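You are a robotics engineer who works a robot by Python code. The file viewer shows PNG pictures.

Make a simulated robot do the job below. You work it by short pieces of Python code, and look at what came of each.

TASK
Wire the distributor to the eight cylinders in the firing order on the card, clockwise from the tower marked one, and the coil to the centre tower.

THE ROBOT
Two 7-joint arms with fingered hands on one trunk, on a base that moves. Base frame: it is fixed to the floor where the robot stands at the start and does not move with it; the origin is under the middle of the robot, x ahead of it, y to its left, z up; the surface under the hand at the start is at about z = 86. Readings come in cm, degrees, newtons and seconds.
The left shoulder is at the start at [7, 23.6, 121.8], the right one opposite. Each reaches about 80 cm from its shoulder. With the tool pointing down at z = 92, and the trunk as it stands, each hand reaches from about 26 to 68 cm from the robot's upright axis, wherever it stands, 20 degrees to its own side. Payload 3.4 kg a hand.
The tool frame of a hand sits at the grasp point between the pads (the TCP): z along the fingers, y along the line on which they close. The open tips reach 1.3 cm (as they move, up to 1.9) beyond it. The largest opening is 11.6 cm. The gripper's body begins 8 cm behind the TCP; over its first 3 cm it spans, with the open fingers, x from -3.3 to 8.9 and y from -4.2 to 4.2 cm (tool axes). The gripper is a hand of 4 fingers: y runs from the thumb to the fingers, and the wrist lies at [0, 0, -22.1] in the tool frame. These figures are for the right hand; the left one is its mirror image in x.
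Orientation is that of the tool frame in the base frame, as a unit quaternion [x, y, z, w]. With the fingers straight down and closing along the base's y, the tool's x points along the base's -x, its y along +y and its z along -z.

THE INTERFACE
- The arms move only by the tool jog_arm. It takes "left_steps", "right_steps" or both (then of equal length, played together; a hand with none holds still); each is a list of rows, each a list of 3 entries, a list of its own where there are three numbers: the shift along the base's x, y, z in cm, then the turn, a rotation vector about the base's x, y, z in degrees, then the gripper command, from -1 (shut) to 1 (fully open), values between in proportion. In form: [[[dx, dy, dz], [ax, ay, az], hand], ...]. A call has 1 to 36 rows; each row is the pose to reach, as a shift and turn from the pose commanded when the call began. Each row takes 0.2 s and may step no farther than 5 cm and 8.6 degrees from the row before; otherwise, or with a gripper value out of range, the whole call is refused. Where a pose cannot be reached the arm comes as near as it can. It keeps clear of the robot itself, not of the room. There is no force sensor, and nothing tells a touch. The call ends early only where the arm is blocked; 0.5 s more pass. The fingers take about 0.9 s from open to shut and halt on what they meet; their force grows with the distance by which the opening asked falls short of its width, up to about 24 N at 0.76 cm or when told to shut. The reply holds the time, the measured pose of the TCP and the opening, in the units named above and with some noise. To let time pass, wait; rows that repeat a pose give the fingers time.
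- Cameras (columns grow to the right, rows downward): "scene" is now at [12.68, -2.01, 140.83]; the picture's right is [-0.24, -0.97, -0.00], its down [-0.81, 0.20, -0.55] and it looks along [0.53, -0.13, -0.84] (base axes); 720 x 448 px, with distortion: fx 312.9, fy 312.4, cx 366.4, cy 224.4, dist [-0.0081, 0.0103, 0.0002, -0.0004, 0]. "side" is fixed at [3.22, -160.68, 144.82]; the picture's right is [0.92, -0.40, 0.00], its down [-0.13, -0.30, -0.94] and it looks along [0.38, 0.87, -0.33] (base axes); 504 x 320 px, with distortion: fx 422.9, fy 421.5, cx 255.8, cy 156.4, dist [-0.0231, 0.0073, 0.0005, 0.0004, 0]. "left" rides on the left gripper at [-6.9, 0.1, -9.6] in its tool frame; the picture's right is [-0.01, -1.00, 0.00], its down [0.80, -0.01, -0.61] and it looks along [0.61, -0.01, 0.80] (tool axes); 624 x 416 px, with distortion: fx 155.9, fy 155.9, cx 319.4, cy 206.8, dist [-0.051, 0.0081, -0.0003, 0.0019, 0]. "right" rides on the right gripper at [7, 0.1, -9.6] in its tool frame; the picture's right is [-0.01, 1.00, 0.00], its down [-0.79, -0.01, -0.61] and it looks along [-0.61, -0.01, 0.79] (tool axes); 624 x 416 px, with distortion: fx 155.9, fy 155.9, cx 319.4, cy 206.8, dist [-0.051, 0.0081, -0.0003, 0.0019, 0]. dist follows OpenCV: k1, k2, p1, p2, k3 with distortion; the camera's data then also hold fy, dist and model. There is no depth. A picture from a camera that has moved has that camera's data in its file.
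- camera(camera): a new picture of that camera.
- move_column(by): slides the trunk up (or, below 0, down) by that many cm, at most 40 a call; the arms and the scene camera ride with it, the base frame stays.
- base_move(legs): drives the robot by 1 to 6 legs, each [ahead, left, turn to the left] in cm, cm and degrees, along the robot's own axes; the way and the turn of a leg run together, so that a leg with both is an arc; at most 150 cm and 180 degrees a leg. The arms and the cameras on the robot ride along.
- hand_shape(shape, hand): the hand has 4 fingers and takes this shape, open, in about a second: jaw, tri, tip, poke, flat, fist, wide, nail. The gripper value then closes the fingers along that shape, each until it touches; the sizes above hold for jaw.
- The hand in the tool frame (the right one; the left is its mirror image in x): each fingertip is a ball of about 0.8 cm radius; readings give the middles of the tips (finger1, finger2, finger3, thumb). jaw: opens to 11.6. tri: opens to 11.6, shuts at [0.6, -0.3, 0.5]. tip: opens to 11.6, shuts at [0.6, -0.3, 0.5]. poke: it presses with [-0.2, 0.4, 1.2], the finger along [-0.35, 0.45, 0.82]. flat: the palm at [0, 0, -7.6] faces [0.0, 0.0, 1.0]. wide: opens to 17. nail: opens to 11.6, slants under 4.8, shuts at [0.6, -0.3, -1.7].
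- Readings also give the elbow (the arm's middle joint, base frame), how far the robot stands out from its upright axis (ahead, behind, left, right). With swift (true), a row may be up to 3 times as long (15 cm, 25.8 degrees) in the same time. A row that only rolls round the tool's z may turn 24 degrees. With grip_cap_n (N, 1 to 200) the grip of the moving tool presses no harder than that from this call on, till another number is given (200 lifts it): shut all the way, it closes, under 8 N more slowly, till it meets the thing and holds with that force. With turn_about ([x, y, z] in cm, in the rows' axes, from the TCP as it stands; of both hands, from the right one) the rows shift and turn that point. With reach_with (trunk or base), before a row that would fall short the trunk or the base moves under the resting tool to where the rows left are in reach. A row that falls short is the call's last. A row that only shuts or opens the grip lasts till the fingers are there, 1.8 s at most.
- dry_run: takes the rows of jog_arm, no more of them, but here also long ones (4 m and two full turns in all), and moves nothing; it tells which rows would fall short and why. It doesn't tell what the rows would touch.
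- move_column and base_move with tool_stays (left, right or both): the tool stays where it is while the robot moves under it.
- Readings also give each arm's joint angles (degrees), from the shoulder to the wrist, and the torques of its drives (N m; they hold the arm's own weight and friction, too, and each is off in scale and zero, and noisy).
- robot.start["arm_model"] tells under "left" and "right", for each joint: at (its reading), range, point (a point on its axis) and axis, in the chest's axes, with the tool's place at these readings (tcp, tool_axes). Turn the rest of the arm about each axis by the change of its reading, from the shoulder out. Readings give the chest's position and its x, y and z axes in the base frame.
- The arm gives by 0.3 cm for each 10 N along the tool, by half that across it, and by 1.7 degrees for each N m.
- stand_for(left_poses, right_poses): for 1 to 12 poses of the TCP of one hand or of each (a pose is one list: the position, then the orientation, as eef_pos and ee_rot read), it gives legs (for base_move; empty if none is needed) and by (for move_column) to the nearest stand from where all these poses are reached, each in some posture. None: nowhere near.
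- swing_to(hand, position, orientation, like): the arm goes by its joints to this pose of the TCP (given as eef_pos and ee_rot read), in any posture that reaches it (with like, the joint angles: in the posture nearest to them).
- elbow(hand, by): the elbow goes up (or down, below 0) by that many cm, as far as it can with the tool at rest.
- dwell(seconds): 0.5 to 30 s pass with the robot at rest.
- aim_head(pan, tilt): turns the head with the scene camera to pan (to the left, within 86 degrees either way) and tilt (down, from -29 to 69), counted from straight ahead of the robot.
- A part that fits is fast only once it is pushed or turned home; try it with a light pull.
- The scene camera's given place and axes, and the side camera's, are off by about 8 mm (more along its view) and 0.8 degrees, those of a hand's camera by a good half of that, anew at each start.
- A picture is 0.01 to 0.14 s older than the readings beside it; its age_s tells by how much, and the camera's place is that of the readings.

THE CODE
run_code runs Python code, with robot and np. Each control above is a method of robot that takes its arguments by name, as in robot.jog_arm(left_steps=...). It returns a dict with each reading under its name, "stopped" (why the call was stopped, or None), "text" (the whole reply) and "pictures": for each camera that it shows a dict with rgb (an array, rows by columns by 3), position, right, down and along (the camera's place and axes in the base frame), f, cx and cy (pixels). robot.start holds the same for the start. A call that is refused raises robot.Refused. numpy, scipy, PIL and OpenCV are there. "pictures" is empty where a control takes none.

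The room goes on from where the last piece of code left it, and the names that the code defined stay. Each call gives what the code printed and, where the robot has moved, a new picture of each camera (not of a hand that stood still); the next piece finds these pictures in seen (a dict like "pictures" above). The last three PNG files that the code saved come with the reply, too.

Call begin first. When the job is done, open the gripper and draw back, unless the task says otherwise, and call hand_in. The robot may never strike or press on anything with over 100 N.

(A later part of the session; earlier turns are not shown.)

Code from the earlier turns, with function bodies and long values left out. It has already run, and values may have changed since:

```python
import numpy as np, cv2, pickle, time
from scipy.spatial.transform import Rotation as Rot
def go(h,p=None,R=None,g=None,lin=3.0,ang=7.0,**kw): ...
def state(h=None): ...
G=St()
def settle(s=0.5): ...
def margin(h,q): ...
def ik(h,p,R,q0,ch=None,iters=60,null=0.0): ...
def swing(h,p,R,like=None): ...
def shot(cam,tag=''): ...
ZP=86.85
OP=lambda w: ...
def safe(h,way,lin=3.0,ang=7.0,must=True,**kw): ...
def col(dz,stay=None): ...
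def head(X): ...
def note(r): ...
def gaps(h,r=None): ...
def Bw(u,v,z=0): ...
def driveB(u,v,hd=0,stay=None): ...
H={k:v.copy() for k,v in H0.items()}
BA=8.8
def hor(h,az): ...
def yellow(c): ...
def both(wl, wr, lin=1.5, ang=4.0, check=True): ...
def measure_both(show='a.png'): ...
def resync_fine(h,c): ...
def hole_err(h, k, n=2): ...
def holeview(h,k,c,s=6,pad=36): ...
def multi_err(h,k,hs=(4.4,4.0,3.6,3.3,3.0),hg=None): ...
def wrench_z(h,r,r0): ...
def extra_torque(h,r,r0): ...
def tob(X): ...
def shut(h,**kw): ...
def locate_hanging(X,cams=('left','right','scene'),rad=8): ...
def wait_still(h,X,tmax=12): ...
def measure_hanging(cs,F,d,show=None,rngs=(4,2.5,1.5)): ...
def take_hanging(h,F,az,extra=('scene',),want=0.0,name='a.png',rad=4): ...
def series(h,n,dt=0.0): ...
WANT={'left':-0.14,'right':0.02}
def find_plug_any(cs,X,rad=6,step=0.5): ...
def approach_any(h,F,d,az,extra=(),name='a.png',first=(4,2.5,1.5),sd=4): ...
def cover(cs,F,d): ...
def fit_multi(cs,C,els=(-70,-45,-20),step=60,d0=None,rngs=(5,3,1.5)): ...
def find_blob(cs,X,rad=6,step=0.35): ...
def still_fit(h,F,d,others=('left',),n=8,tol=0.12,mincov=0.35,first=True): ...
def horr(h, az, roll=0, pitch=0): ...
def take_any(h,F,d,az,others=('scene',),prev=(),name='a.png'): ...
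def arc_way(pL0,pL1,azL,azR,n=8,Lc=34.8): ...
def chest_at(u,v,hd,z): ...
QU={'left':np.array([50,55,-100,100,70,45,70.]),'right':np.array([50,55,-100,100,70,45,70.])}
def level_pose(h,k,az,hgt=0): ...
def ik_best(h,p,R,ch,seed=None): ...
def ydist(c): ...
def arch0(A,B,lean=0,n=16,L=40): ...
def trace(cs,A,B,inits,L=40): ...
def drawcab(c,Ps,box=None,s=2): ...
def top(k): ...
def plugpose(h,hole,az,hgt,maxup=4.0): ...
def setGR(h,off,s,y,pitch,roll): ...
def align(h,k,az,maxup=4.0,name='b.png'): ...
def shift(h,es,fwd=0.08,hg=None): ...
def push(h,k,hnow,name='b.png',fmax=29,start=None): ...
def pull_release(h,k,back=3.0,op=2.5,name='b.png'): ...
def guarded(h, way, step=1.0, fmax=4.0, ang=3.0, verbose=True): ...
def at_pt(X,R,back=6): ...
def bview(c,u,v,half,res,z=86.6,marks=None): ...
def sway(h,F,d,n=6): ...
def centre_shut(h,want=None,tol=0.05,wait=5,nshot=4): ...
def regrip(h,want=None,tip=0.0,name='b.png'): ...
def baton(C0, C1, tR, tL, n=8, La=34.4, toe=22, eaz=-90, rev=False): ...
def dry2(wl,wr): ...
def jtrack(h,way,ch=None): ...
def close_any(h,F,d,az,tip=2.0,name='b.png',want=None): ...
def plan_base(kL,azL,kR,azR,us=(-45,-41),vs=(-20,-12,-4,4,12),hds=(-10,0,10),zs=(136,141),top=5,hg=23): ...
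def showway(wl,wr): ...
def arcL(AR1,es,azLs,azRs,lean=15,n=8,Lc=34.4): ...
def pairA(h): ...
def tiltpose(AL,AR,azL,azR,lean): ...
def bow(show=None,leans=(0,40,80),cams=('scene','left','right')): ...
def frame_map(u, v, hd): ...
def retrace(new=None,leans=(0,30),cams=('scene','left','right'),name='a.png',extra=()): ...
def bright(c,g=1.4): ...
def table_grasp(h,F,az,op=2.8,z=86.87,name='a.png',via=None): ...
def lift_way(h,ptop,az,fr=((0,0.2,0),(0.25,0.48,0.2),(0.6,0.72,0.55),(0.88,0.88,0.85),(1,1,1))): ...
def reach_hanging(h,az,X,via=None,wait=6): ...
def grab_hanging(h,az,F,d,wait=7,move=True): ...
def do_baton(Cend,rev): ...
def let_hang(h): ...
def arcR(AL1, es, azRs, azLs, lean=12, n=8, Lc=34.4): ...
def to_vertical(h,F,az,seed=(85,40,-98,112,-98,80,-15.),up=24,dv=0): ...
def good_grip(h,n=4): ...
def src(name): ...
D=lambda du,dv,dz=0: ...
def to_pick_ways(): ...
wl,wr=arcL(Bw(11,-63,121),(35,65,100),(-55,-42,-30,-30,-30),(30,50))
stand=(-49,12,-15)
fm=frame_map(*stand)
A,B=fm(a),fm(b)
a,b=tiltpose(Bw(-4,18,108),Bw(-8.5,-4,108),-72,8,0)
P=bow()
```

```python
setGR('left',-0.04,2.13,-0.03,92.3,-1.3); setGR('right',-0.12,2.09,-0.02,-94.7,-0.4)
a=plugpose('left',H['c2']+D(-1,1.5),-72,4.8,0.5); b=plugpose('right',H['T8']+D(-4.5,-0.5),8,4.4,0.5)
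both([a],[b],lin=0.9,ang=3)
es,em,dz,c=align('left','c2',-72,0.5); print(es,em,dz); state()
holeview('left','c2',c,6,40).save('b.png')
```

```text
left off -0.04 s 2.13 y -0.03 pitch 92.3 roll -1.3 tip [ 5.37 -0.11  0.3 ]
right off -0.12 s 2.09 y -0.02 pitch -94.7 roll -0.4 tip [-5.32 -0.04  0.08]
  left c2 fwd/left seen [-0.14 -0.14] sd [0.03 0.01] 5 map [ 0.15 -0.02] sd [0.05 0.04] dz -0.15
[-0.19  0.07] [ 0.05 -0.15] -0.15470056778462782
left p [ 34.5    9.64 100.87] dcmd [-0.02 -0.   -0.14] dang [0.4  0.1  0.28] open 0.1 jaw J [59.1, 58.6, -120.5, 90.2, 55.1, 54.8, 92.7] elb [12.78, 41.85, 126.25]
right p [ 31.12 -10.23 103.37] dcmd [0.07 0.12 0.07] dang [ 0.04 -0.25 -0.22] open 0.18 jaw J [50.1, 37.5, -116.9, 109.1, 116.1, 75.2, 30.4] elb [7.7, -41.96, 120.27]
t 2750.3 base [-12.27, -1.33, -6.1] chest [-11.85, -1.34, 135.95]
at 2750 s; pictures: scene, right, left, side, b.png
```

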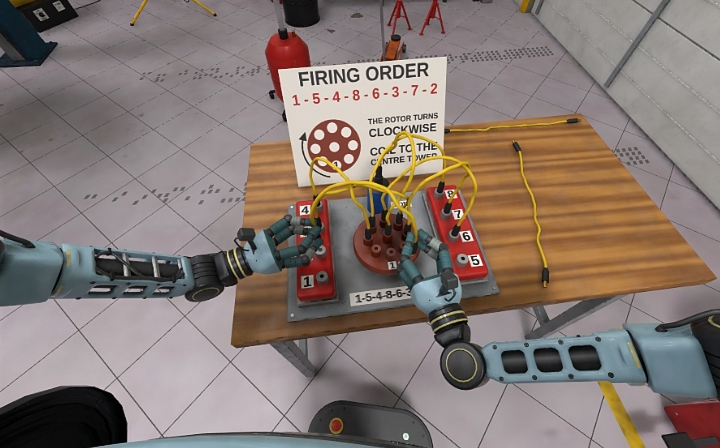

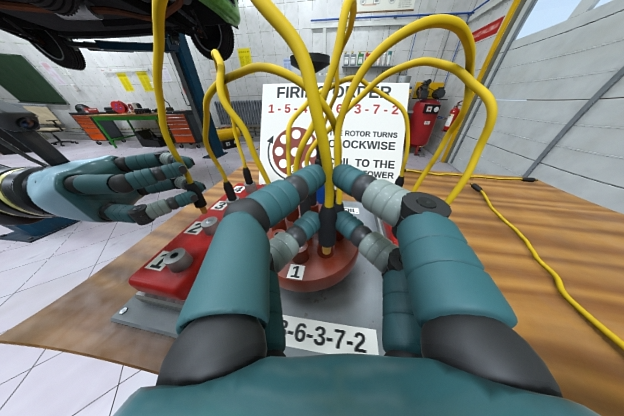

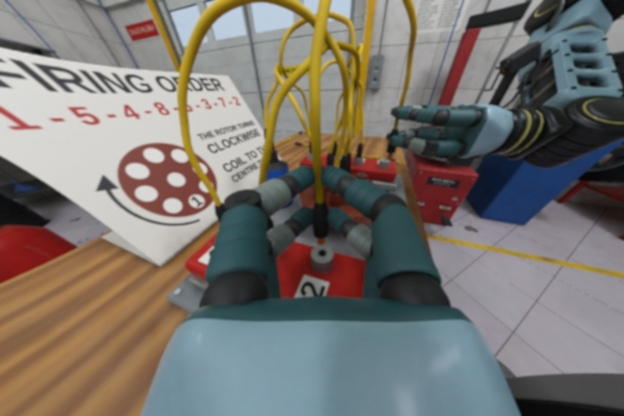

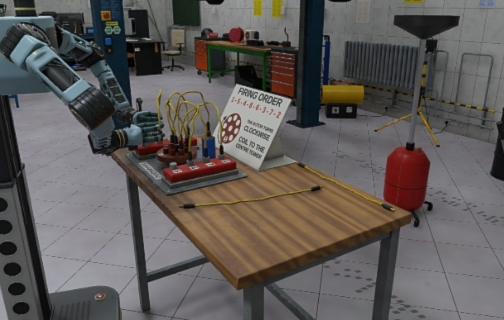

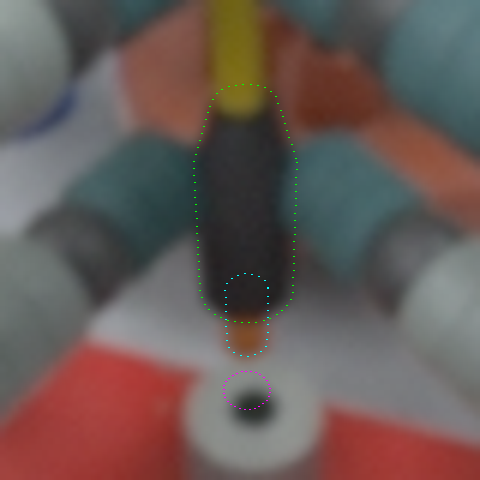

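```python
shift('left',es,0.08)
ok=push('left','c2',3.0+dz); print(ok)
if ok: print(pull_release('left','c2',op=2.1))
state()
```

```text
1.30:h1.37 F[0, 0, 0] | 1.05:h1.12 F[0, 1, 0] | 0.80:h0.93 F[0, 0, 3] | 0.50:h0.54 F[0, 1, 4] | 0.20:h0.37 F[0, 0, 7] | 0.00:h0.33 F[0, 1, 10] | -0.15:h0.25 F[0, 1, 13] | -0.25:h0.22 F[0, 1, 14] | -0.35:h0.20 F[0, 1, 17] | -0.45:h0.18 F[-1, 1, 17] | -0.55:h0.10 F[-1, 2, 20] | -0.65:h-0.24 F[0, 1, 14] | -0.75:h-0.24 F[0, 1, 15] | -0.85:h-0.31 F[-1, 2, 18] CLICK at 20 N
True
pull -0.45:h-0.26 F8.2 | -0.25:h-0.22 F1.2 | -0.10:h-0.22 F0.2 | 0.03:h-0.16 F-3.6
seated plug minus socket [ 0.03 -0.1  -0.32] [118. -81.]
True
left p [32.9  12.53 97.68] dcmd [-0.11  0.17 -0.19] dang [0.18 0.05 0.27] open 2.18 jaw J [53.4, 57.2, -120.4, 82.7, 52.9, 61.6, 93.9] elb [12.29, 41.68, 124.89]
right p [ 31.1  -10.33 103.41] dcmd [0.05 0.02 0.11] dang [ 0.03 -0.18 -0.21] open 0.18 jaw J [50.1, 37.5, -116.9, 109.1, 116.1, 75.2, 30.4] elb [7.7, -41.96, 120.27]
t 2766.5 base [-12.27, -1.33, -6.1] chest [-11.74, -1.22, 136.02]
at 2766 s; pictures: scene, left, side, b.png
```

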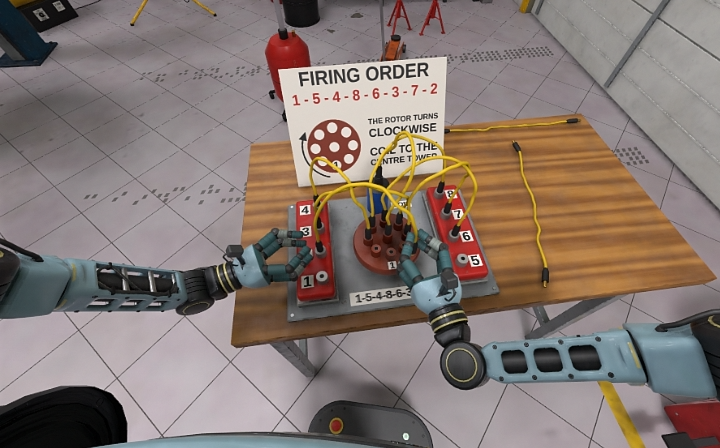

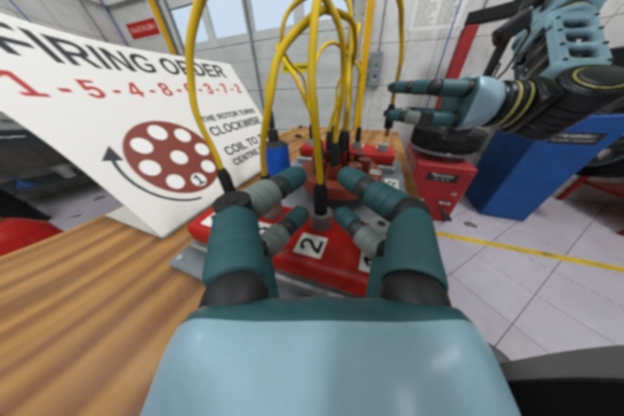

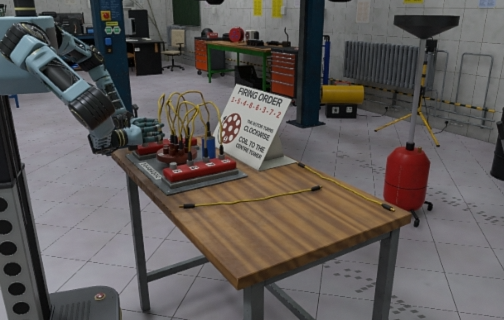

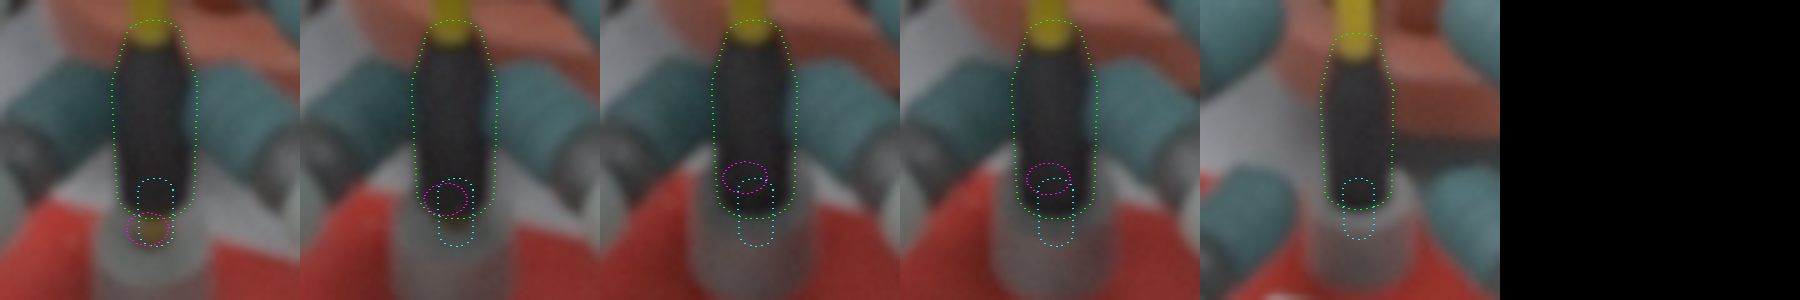

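```python
p,R=G.cmd['left']; go('left',p-R.apply([0,0,5])+[0,0,4],lin=1.0)
b=plugpose('right',H['T8'],8,4.4,0.5)
print(guarded('right',[(b[0],b[1],G.grip['right'])],step=0.8,fmax=4)); print(gaps('right'))
es,em,dz,c=align('right','T8',8,0.5); print(es,em,dz); state()
holeview('right','T8',c,6,40).save('b.png')
```

```text
guard ok [1.3, 1.3, 0.3, 1.1, 1.1]
True
(2.38, 1.81)
  right T8 fwd/left seen [ 0.09 -0.01] sd [0.07 0.04] 5 map [0.14 0.03] sd [0.08 0.03] dz 0.02
[0.09 0.01] [0.13 0.07] 0.02047387893440993
left p [ 30.76  16.97 101.51] dcmd [ 0.    0.15 -0.32] dang [0.18 0.05 0.27] open 2.18 jaw J [58.0, 70.3, -122.2, 92.7, 46.1, 61.4, 97.4] elb [9.35, 45.08, 128.55]
right p [ 35.22  -9.15 101.99] dcmd [-0.2   0.02  0.08] dang [-0.05  0.31  0.27] open 0.18 jaw J [51.4, 32.9, -114.5, 100.6, 118.8, 70.2, 33.8] elb [9.33, -40.09, 120.01]
t 2775.8 base [-12.27, -1.33, -6.1] chest [-11.99, -1.2, 135.72]
at 2776 s; pictures: scene, right, left, side, b.png
```

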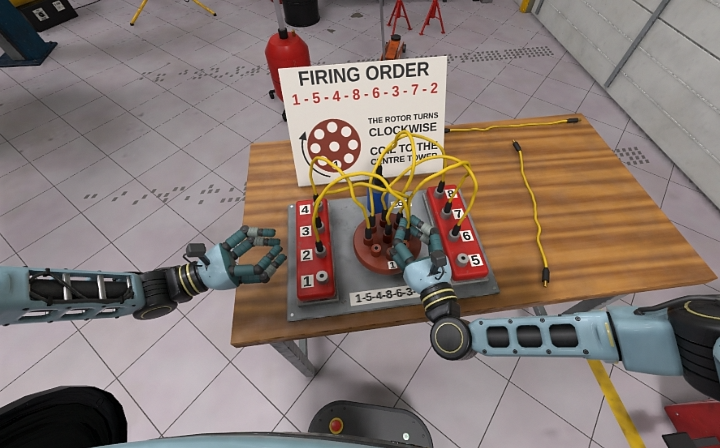

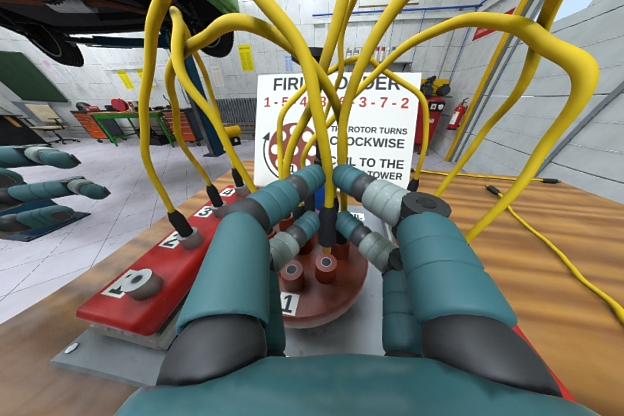

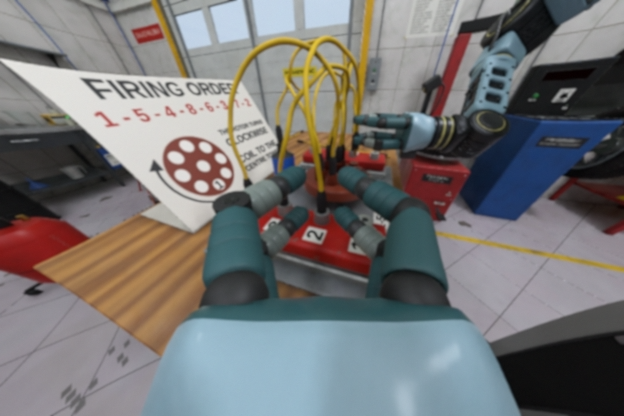

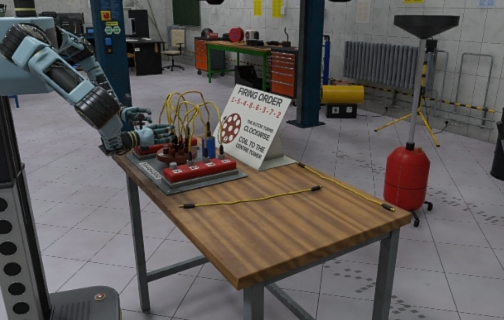

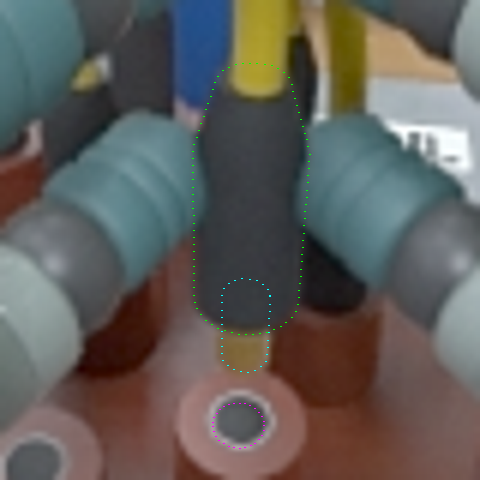

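```python
shift('right',es,0.03)
ok=push('right','T8',3.0+dz); print(ok)
if ok: print(pull_release('right','T8',op=2.1))
state()
```

```text
1.30:h1.27 F[-1, 0, 0] | 1.05:h0.96 F[0, -1, 1] | 0.80:h0.90 F[0, 0, 4] | 0.50:h0.77 F[0, 0, 7] | 0.20:h0.42 F[0, 0, 8] | 0.00:h0.43 F[0, -1, 12] | -0.15:h0.39 F[0, -1, 14] | -0.25:h0.37 F[-2, -2, 16] | -0.35:h0.35 F[-1, -1, 17] | -0.45:h0.22 F[0, -1, 18] | -0.55:h0.20 F[0, -1, 19] | -0.65:h0.18 F[-2, -1, 21] | -0.75:h-0.20 F[0, 0, 15] | -0.85:h-0.22 F[0, -1, 18] | -0.95:h-0.21 F[-1, -1, 20] CLICK at 21 N
True
pull -0.45:h-0.15 F8.6 | -0.25:h-0.15 F7.8 | -0.10:h-0.08 F1.0 | 0.03:h-0.05 F-4.6
seated plug minus socket [ 0.17 -0.04 -0.19] [-160.  -84.]
True
left p [ 30.8   16.89 101.5 ] dcmd [ 0.04  0.07 -0.33] dang [0.25 0.01 0.21] open 2.18 jaw J [58.1, 70.4, -122.2, 92.9, 46.1, 61.3, 97.4] elb [8.98, 45.64, 128.26]
right p [ 32.4  -10.16  98.53] dcmd [-0.21 -0.12 -0.06] dang [-0.01  0.07  0.45] open 2.15 jaw J [47.2, 32.2, -117.4, 96.6, 113.9, 73.7, 37.6] elb [8.03, -40.03, 118.13]
t 2792.7 base [-12.27, -1.33, -6.1] chest [-11.88, -1.2, 135.87]
at 2793 s; pictures: scene, right, side, b.png
```

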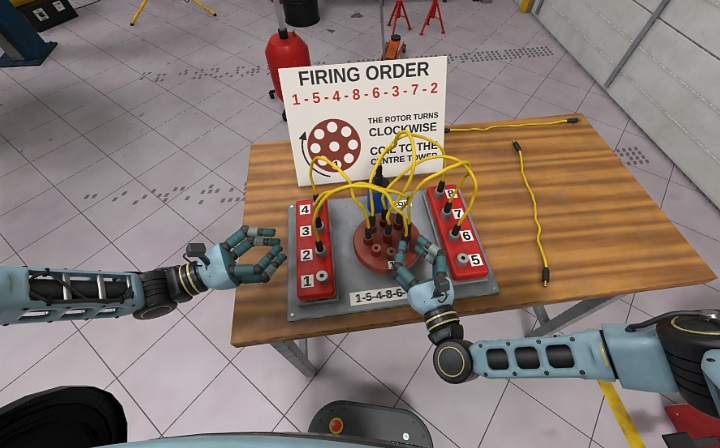

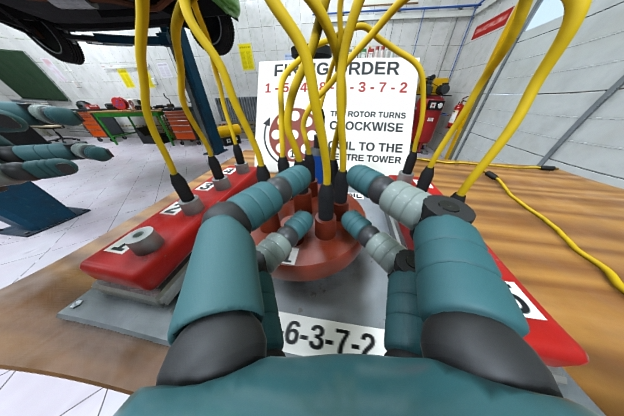

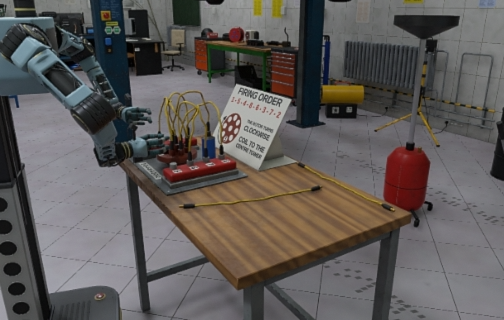

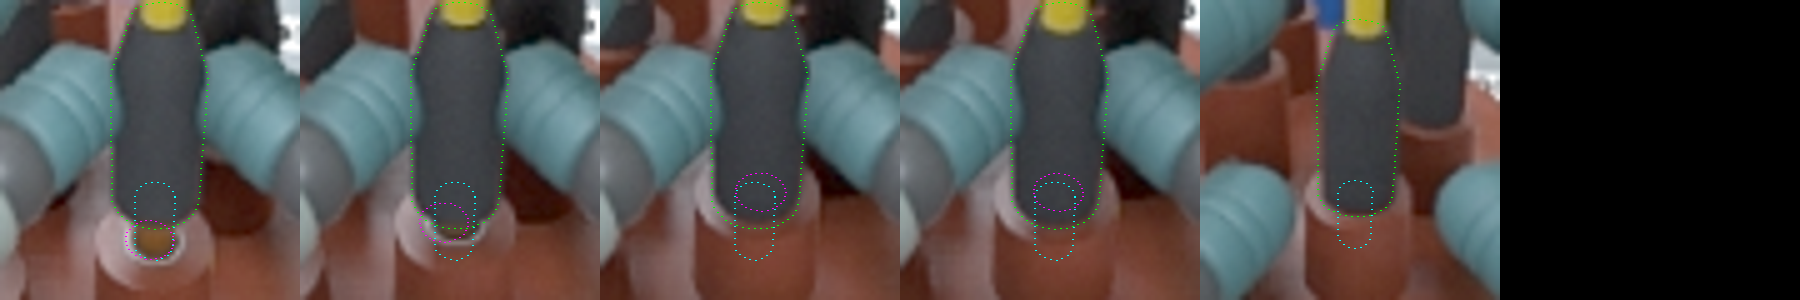

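```python
p,R=G.cmd['right']; print(guarded('right',[(p-R.apply([0,0,5])+[0,0,1.5],R,G.grip['right'])],step=1.0,fmax=4))
pl,Rl=G.cmd['left']; pr,Rr=G.cmd['right']
both([(pl+[0,0,4],Rl)],[(pr+[0,0,6],Rr)],lin=1.5,ang=4)
retrace('h',leans=(-20,0,20))
pl,Rl=G.cmd['left']; pr,Rr=G.cmd['right']
both([(pl+[0,0,6],Rl)],[(pr+[0,0,5],Rr)],lin=1.5,ang=4)
col(6)
wl,wr=to_pick_ways()
```

```text
guard ok [0.2, 0.3, 0.9, 1.6, 0.6]
True
e 2.7 5,0,101 5,0,103 6,-1,105 6,-3,107 6,-5,109 6,-7,111 6,-9,112 5,-11,113 4,-13,112 2,-15,111 1,-16,109 0,-17,107 -1,-16,105 -1,-16,102 -1,-16,100
d 3.9 4,3,101 4,3,103 6,3,105 7,2,107 9,1,109 11,0,110 12,-2,111 13,-5,111 14,-7,111 14,-9,110 13,-11,109 12,-13,107 12,-14,105 11,-15,103 12,-15,100
i 3.7 0,0,102 0,0,104 0,-1,107 -1,-2,109 0,-3,111 0,-3,113 2,-4,115 4,-4,116 6,-4,116 9,-3,116 10,-3,114 11,-2,112 12,-1,109 13,-1,107 14,0,105
f 2.1 5,15,100 4,15,102 4,14,105 3,13,107 2,12,109 1,10,110 1,8,111 0,5,112 0,3,112 -1,0,111 -1,-2,110 0,-3,108 1,-4,106 2,-4,103 3,-3,101
c 2.7 12,15,100 12,15,103 12,15,105 11,15,107 10,14,110 9,13,112 7,12,113 5,10,114 3,9,113 1,8,112 0,7,110 -1,6,108 -1,5,106 0,5,103 0,5,101
g 2.2 0,-4,101 0,-4,103 0,-4,106 0,-4,108 0,-5,111 0,-7,113 0,-9,114 1,-11,114 2,-13,113 3,-15,112 3,-16,110 4,-16,107 5,-16,105 5,-16,102 5,-15,100
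h 0.9 -1,15,100 -1,15,103 0,15,105 0,14,107 0,13,109 0,11,111 0,9,112 -1,7,113 -1,4,113 -2,2,112 -3,1,110 -3,-1,108 -3,-2,106 -3,-2,103 -3,-3,101
[ -3.9   23.26 117.83] [-11.13  -4.25 117.05] [ -0.24   9.23 126.  ] [ -7.44 -17.83 124.  ]
every row is in reach
left 
[[  77.  100. -113.  124.   24.   41.  127.    0.]
 [  81.   70. -116.  134.  121.   38.   37.    0.]]
[[  60.   53. -112.  143.  128.   75.   11.    0.]
 [  71.   83. -111.  133.  109.   38.   47.    0.]]
at 2801 s; pictures: scene, right, left, side, a.png
```

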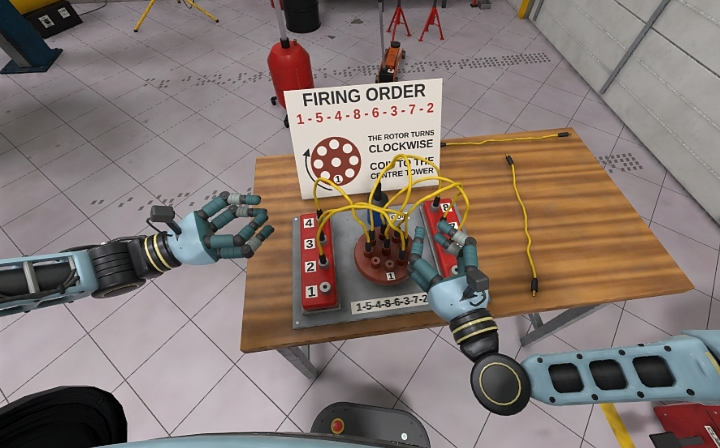

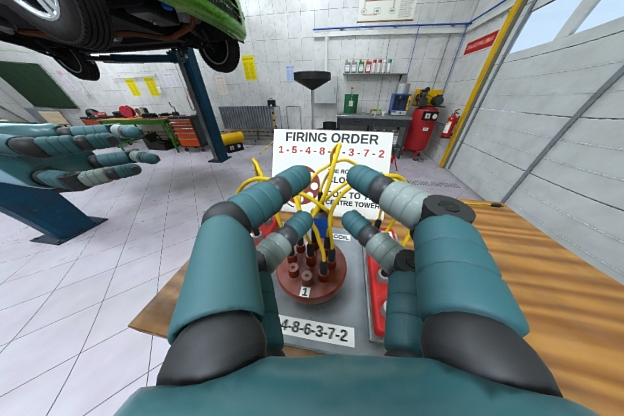

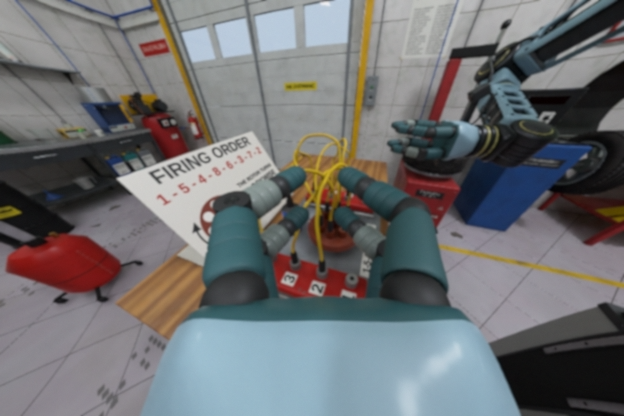

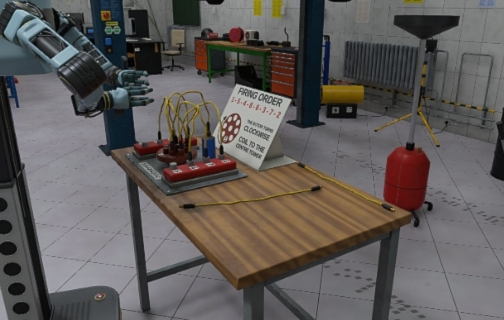

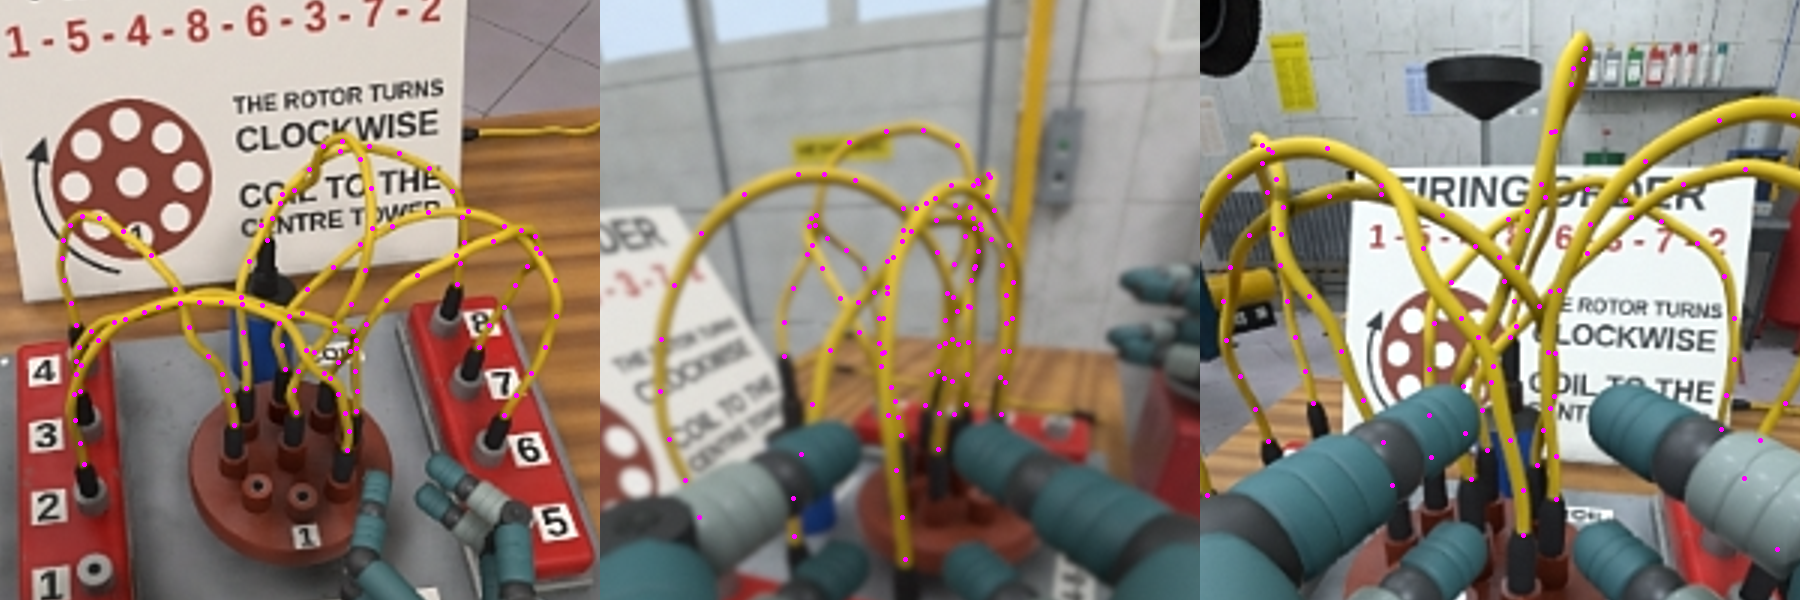

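```python
both(wl,wr,lin=2.5,ang=5)
driveB(-44,-52,0); head(Bw(2,-42,86))
safe('right',[(Bw(4,-70,116),hor('right',30),OP(2.6))],lin=2.5)
safe('left',[(Bw(6,-36,127),hor('left',-38),OP(8))],lin=2.5)
c=shot('scene'); bview(c,0,-40,(18,20),0.05).save('b.png')
F=Bw(-12.7,-35.2,ZP); az=BA+151
pv,Rv,q,sp=to_vertical('right',F,az,dv=-17); print(sp.round())
if sp[:,2].min()>103 and sp[:,1].max()<-47:
    swing('right',pv,Rv,like=q); state()
    driveB(-44,-38,0); state()
```

```text
resync left [-0.08 -0.66 -0.19]
resync right [-0.4  -0.6  -0.15]
[  85.   24. -100.  109.  -99.   80.   25.] True path min/max [-23.73 -69.69 111.18] [  3.86 -50.88 129.98]
[[  4. -70. 116.]
 [  1. -62. 124.]
 [ -5. -55. 129.]
 [-14. -52. 130.]
 [-21. -51. 127.]
 [-24. -52. 121.]
 [-22. -54. 115.]
 [-15. -55. 111.]
 [ -6. -54. 111.]]
left p [ 49.47 -39.8  127.09] dcmd [-0.14  0.43  0.09] dang [-0.14  0.12  0.2 ] open 7.94 jaw J [77.5, 81.8, -109.0, 129.8, 103.3, 26.9, 57.1] elb [8.11, -11.58, 139.99]
right p [ 40.22 -59.89 111.34] dcmd [-0.11  0.13  0.06] dang [-0.19  0.27  0.16] open 2.54 jaw J [84.6, 23.5, -99.8, 109.0, -98.5, 80.4, 24.9] elb [39.76, -90.0, 139.16]
t 2814.3 base [2.52, -63.27, 8.7] chest [2.83, -63.03, 142.09]
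resync left [-0.26  0.84  0.07]
left p [ 47.41 -26.5  127.07] dcmd [0. 0. 0.] dang [0. 0. 0.] open 7.94 jaw J [77.5, 81.8, -109.0, 129.8, 103.3, 26.9, 57.1] elb [6.31, 1.42, 139.84]
right p [ 38.39 -46.77 111.22] dcmd [ 0.14  0.3  -0.06] dang [-0.07  0.25  0.56] open 2.54 jaw J [84.6, 23.5, -99.8, 108.9, -98.6, 80.3, 25.0] elb [38.06, -76.79, 138.95]
t 2816.6 base [0.42, -50.05, 8.3] chest [0.77, -50.0, 142.05]
at 2817 s; pictures: scene, right, left, side, b.png
```

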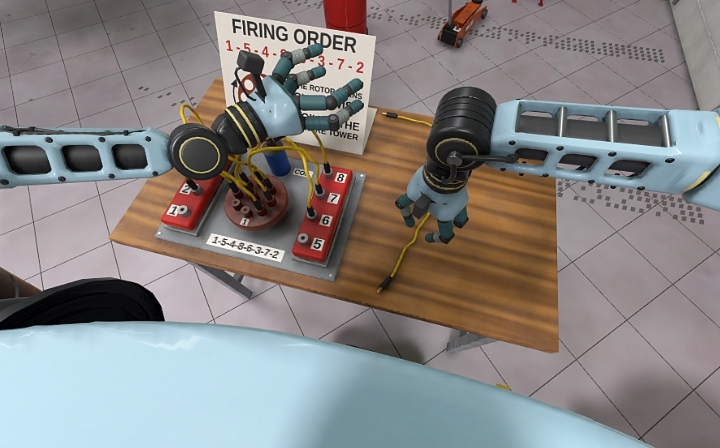

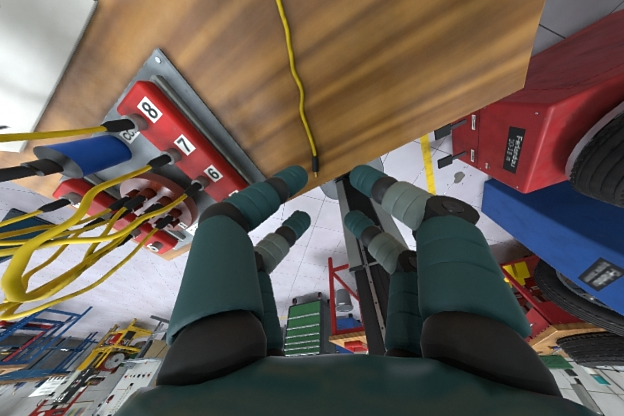

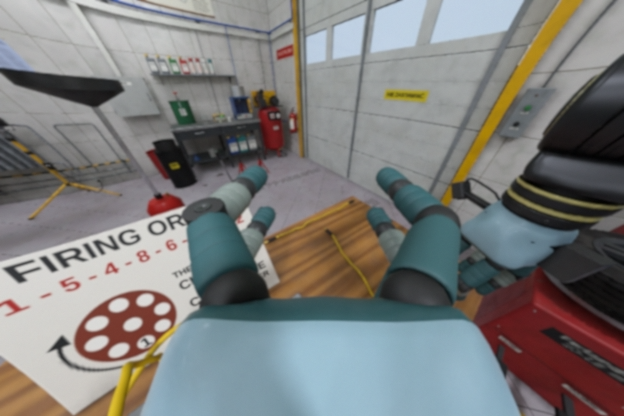

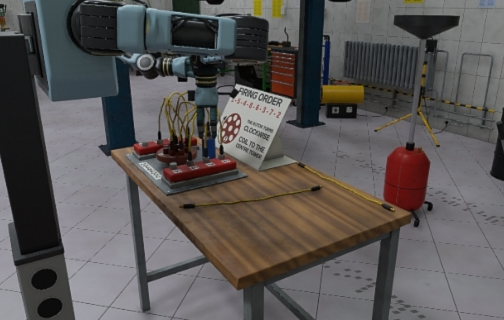

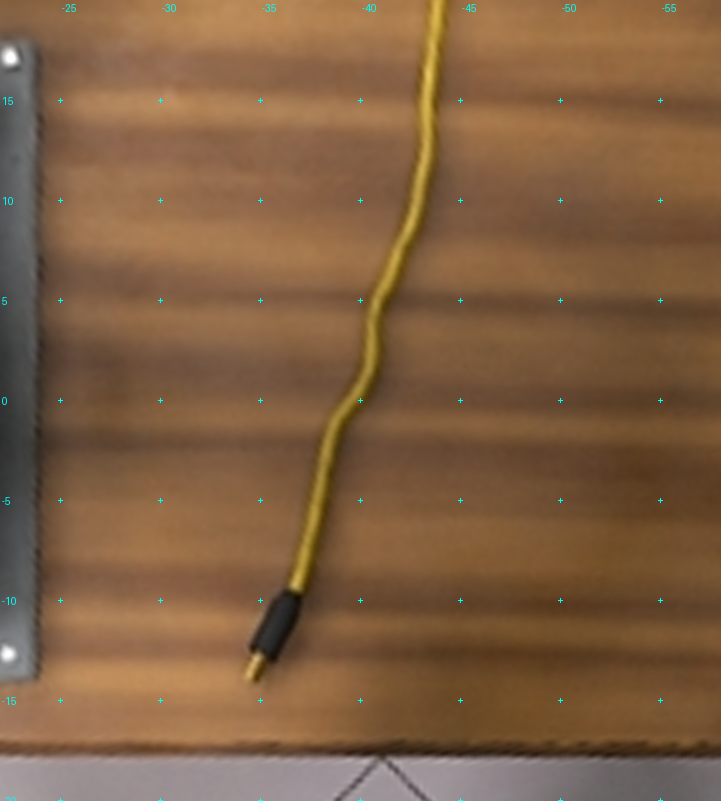

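```python
resync_fine('right',shot('right'))
F=Bw(-12.75,-35.1,ZP); az=BA+152
table_grasp('right',F,az,op=2.8,z=86.82); state()
```

```text
plug [-12.63 -35.34  86.85] 152.4 (56, 0.04)
touch force [-0.3  0.5  1.9]
table off 0.15 s 2.01 y -0.01 pitch -89.9 roll -0.1 tip [-5.26 -0.01  0.64]
open 2822.2 off -0.04 s 2.16 y -0.03 pitch -88.1 roll -0.1 tip [-5.41 -0.04  0.56] (4.27, 4.41) 0.05
(2.35, 1.71) [ 1.91  0.84  0.49 -1.88  1.27  0.44 -1.89 -1.08  0.45  1.83 -0.87  0.61]
shut 2824.6 off 0.28 s 2.30 y 0.09 pitch -91.8 roll -3.6 tip [-5.55 -0.14  0.65] (2.35, 1.71) 0.05
lifted 2826.0 off 0.40 s 2.32 y 0.07 pitch -93.4 roll -2.8 tip [-5.58 -0.11  0.66] (2.35, 1.71) 0.08
left p [ 47.43 -26.38 127.01] dcmd [ 0.02  0.12 -0.06] dang [-0.1  -0.06 -0.26] open 7.94 jaw J [77.5, 81.7, -109.0, 129.8, 103.4, 26.9, 57.0] elb [6.27, 1.75, 139.61]
right p [ 34.65 -43.7   90.14] dcmd [-0.18  0.07 -0.15] dang [-0.24 -0.08  0.12] open 0.18 jaw J [61.8, 7.5, -113.7, 81.6, -117.4, 61.7, 24.0] elb [34.4, -70.16, 128.14]
t 2826.0 base [0.42, -50.05, 8.3] chest [0.71, -49.9, 142.03]
at 2826 s; pictures: scene, right, left, side, a.png
```

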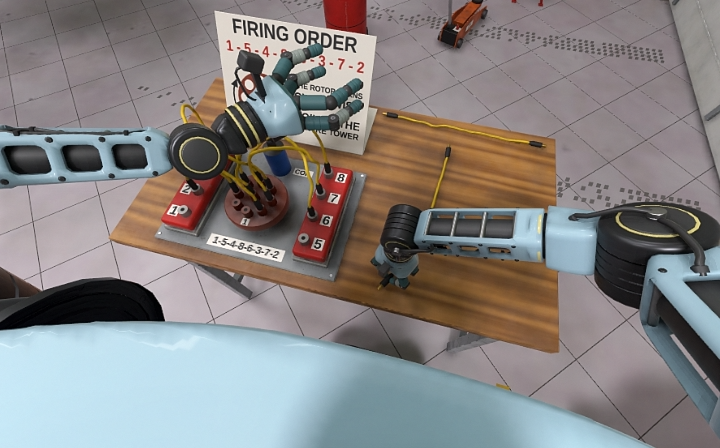

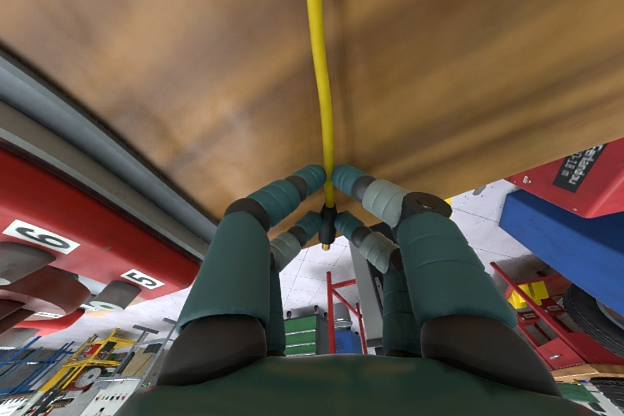

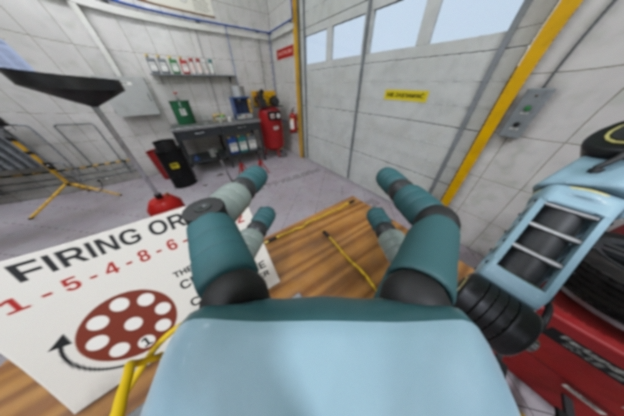

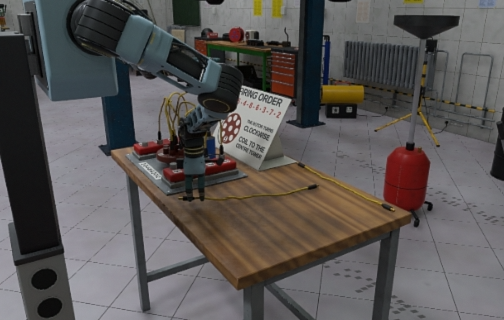

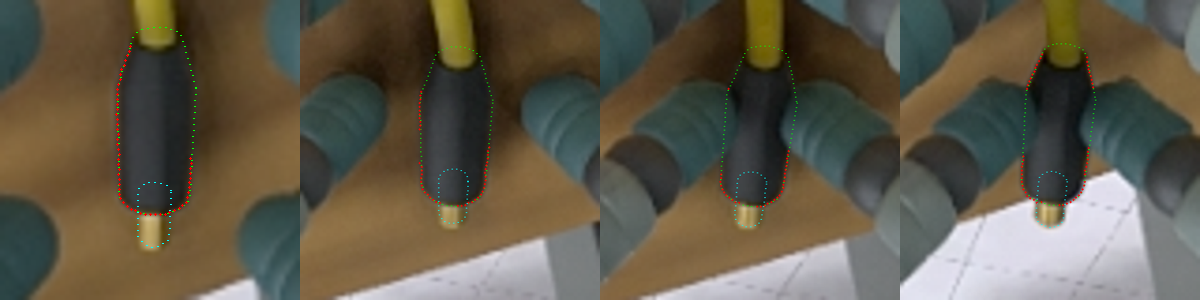

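```python
p,R=G.cmd['right']; safe('right',[(p+[0,0,2.5],Rot.from_euler('z',24,degrees=True)*R,None)],lin=0.7,ang=3)
driveB(-44,-52,0)
w=lift_way('right',Bw(10,-55,142),66); safe('right',w,lin=0.8,ang=3.5); head(Bw(10,-50,112)); print(gaps('right'))
safe('left',[(Bw(4,-45,124),hor('left',-38),OP(8))],lin=2.5); state()
F,d=reach_hanging('left',-38,Bw(10,-55,98.8)); state()
```

```text
(2.36, 1.88)
left p [ 48.98 -49.53 123.87] dcmd [-0.03 -0.1  -0.13] dang [-0.21  0.14 -0.03] open 7.94 jaw J [71.9, 63.4, -109.8, 131.3, 123.6, 41.4, 31.9] elb [15.9, -14.51, 135.96]
right p [ 56.35 -58.36 142.04] dcmd [-0.12  0.04  0.04] dang [0.09 0.07 0.02] open 0.13 jaw J [73.0, 57.1, -68.9, 111.2, -39.4, 16.8, 36.5] elb [33.54, -104.66, 137.33]
t 2848.0 base [2.76, -63.75, 8.9] chest [3.14, -63.61, 141.33]
  multi [ 56.09 -57.62  99.12] [-14.6 -88.1] cover [0.88 0.82] y 0.51
left p [ 48.15 -53.98 102.82] dcmd [-0.03 -0.22  0.02] dang [-0.    0.   -0.13] open 7.94 jaw J [48.5, 34.8, -116.0, 89.8, 98.3, 58.0, 52.3] elb [20.58, -23.09, 124.91]
right p [ 56.35 -58.39 142.03] dcmd [-0.12  0.01  0.03] dang [ 0.17  0.23 -0.15] open 0.13 jaw J [72.8, 57.1, -68.8, 111.2, -39.4, 16.8, 36.4] elb [33.54, -104.66, 137.33]
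t 2856.6 base [2.75, -63.75, 8.9] chest [3.03, -63.64, 141.37]
at 2857 s; pictures: scene, right, left, side, a.png
```

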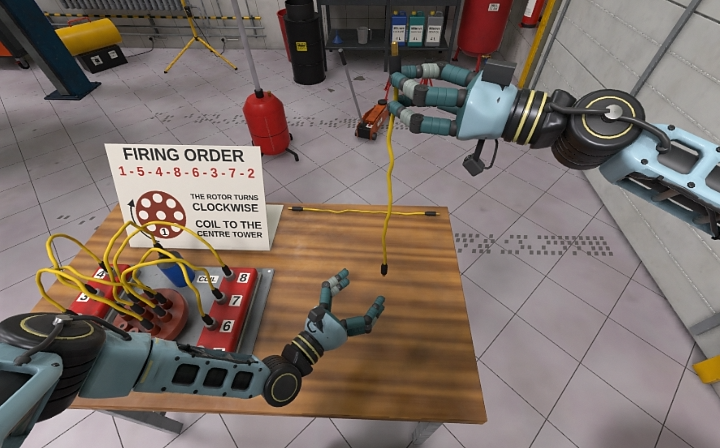

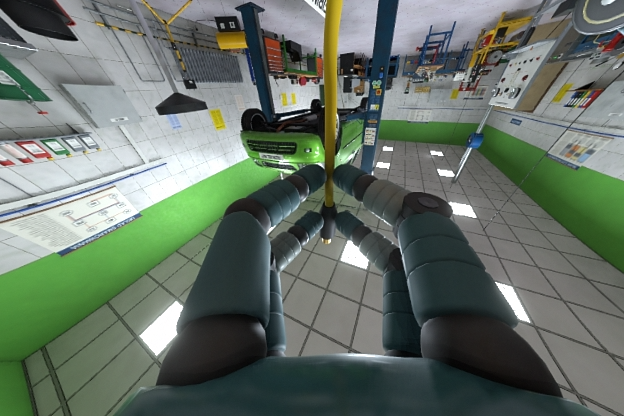

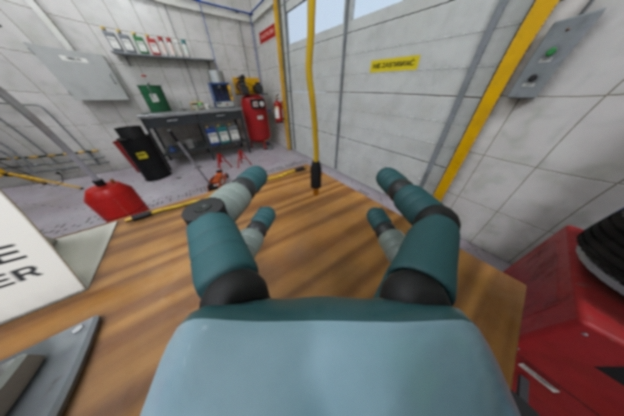

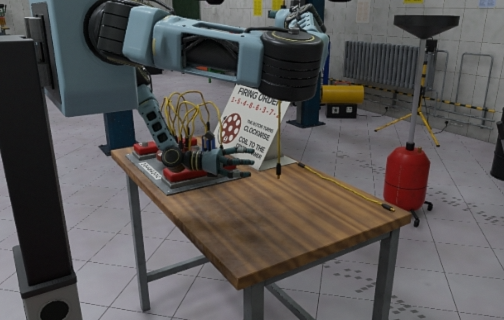

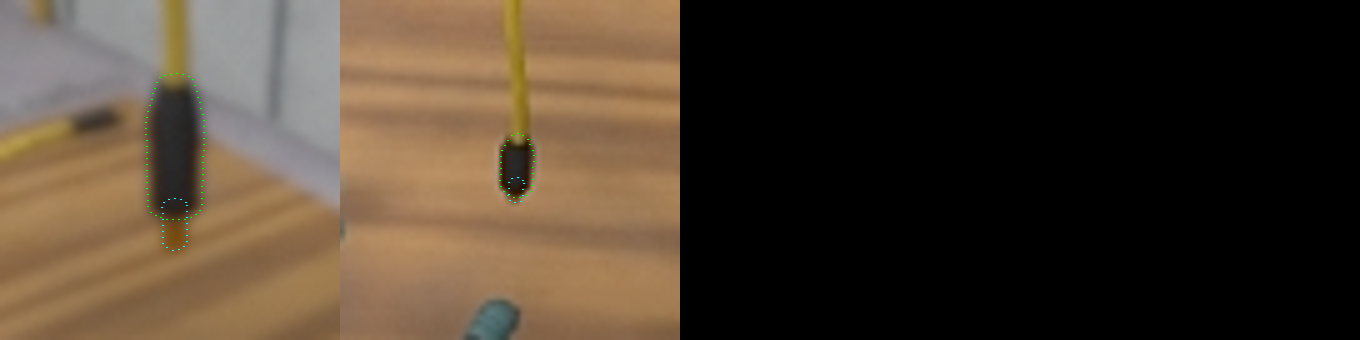

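```python
WANT['left']=-0.06
grab_hanging('left',-38,F,d)
print(good_grip('left'),gaps('left'),gaps('right')); state()
```

```text
still 2 [ 56.   -57.58  99.11] [ 59.1 -89.6] cover [0.82 0.52]
  pred off -0.01 s 2.12 y 0.03 pitch 87.9 roll 0.0 tip [5.37 0.03 0.6 ]
  open [0.24 2.13 0.19] spread 0.20 [90.6  0.1] ([79], 0.07)
  open [-0.14  2.06  0.01] spread 0.09 [88.5  0. ] ([77], 0.04)
  open [ 0.04  2.17 -0.16] spread 0.10 [89.4  0.7] ([80], 0.05)
  open [ 0.    2.14 -0.03] spread 0.00 [90.1  2.1] ([0], 0.0)
Traceback (most recent call last):
  File "code254", line 2, in <module>
    grab_hanging('left',-38,F,d)
    ~~~~~~~~~~~~^^^^^^^^^^^^^^^^
RuntimeError: plug not where expected
at 2891 s; pictures: scene, left, side, a.png
```

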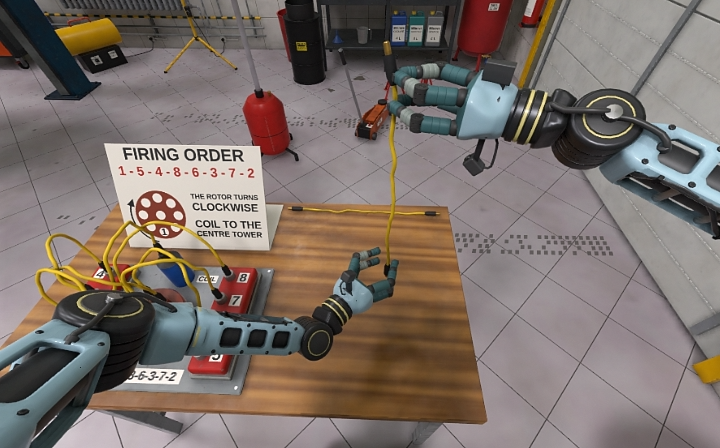

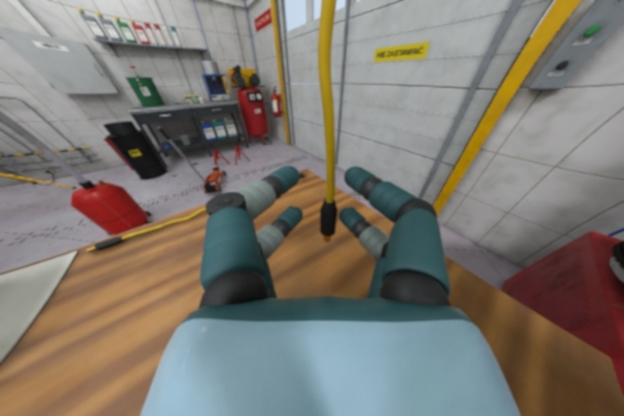

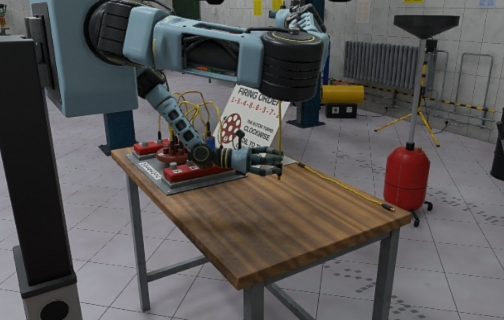

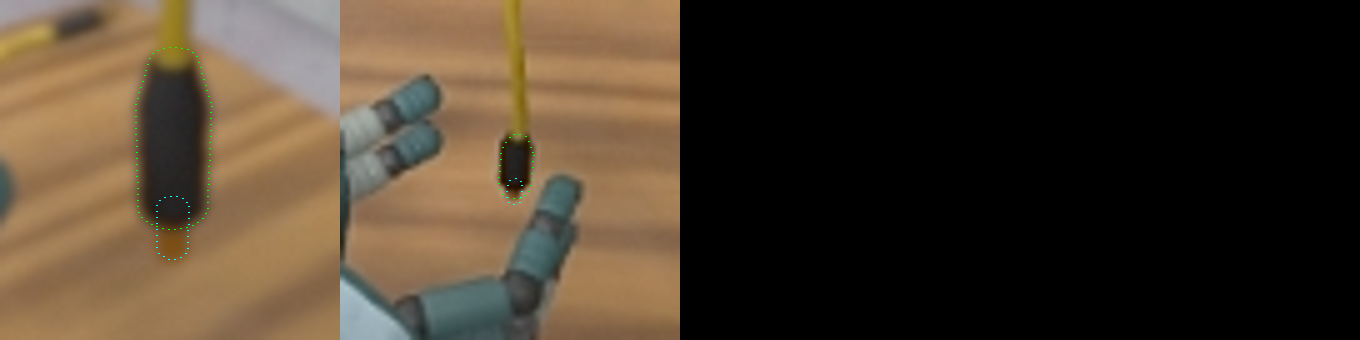

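```python
print(gaps('right'))
go('left',g=OP(6)); p,R=G.cmd['left']; go('left',p-R.apply([0,0,2]),lin=0.7); settle(6)
cs=[shot('left'),shot('scene')]
C=find_blob(cs,p+[0,0,-2],rad=3.5,step=0.25); F,d,cv=fit_multi(cs,C,d0=np.array([0,0,-1.]))
assert cv[0]>0.4
grab_hanging('left',-38,F,d,wait=4)
print(good_grip('left'),gaps('left'),gaps('right')); state()
```

```text
(1.39, 1.88)
  multi [ 55.9  -58.33  99.17] [133.4 -89.5] cover [0.82 0.65] y 0.59
  still 2 [ 55.92 -58.19  99.22] [119.6 -89.4] cover [0.83 0.76]
  pred off -0.08 s 2.07 y 0.05 pitch 87.9 roll -0.0 tip [5.32 0.05 0.53]
  open [0.05 2.21 0.07] spread 0.35 [89.2  0. ] ([78], 0.04)
  open [-0.24  2.08  0.04] spread 0.07 [89.3  0.1] ([79], 0.08)
  open [-0.02  2.14 -0.02] spread 0.04 [88.7  0. ] ([78], 0.03)
(2.46, 1.82) [-1.84  0.85  0.47  1.9   1.12  0.37  1.93 -1.34  0.39 -1.8  -0.97  0.5 ]
shut 2929.7 off 0.24 s 2.32 y -0.15 pitch 96.1 roll -0.4 tip [ 5.58 -0.18  0.33] (2.46, 1.82) 0.07
regrip want -0.11
  open [-0.01  2.14 -0.02] spread 0.04 [89.2  0.1] ([76], 0.04)
  open [-0.11  2.09 -0.04] spread 0.10 [88.9  0.1] ([79], 0.05)
(2.42, 1.95) [-1.93  1.08  0.53  1.87  1.21  0.39  1.83 -1.21  0.4  -1.81 -0.87  0.58]
shut 2945.3 off -0.03 s 2.19 y -0.09 pitch 95.4 roll -0.5 tip [ 5.42 -0.12  0.12] (2.42, 1.95) 0.05
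True (2.42, 1.95) (1.16, 1.97)
left p [ 55.55 -58.05 103.1 ] dcmd [-0.08 -0.09 -0.02] dang [-0.01  0.04 -0.39] open 0.0 jaw J [52.8, 23.7, -112.6, 78.2, 106.3, 49.0, 53.0] elb [24.66, -27.78, 124.56]
right p [ 56.44 -58.41 141.93] dcmd [-0.03 -0.01 -0.07] dang [0.24 0.28 0.14] open 0.0 jaw J [73.2, 57.1, -68.9, 111.2, -39.5, 16.8, 36.7] elb [33.54, -104.66, 137.33]
t 2945.3 base [2.75, -63.75, 8.9] chest [3.15, -63.76, 141.22]
at 2945 s; pictures: scene, left, side, a.png, b.png
```

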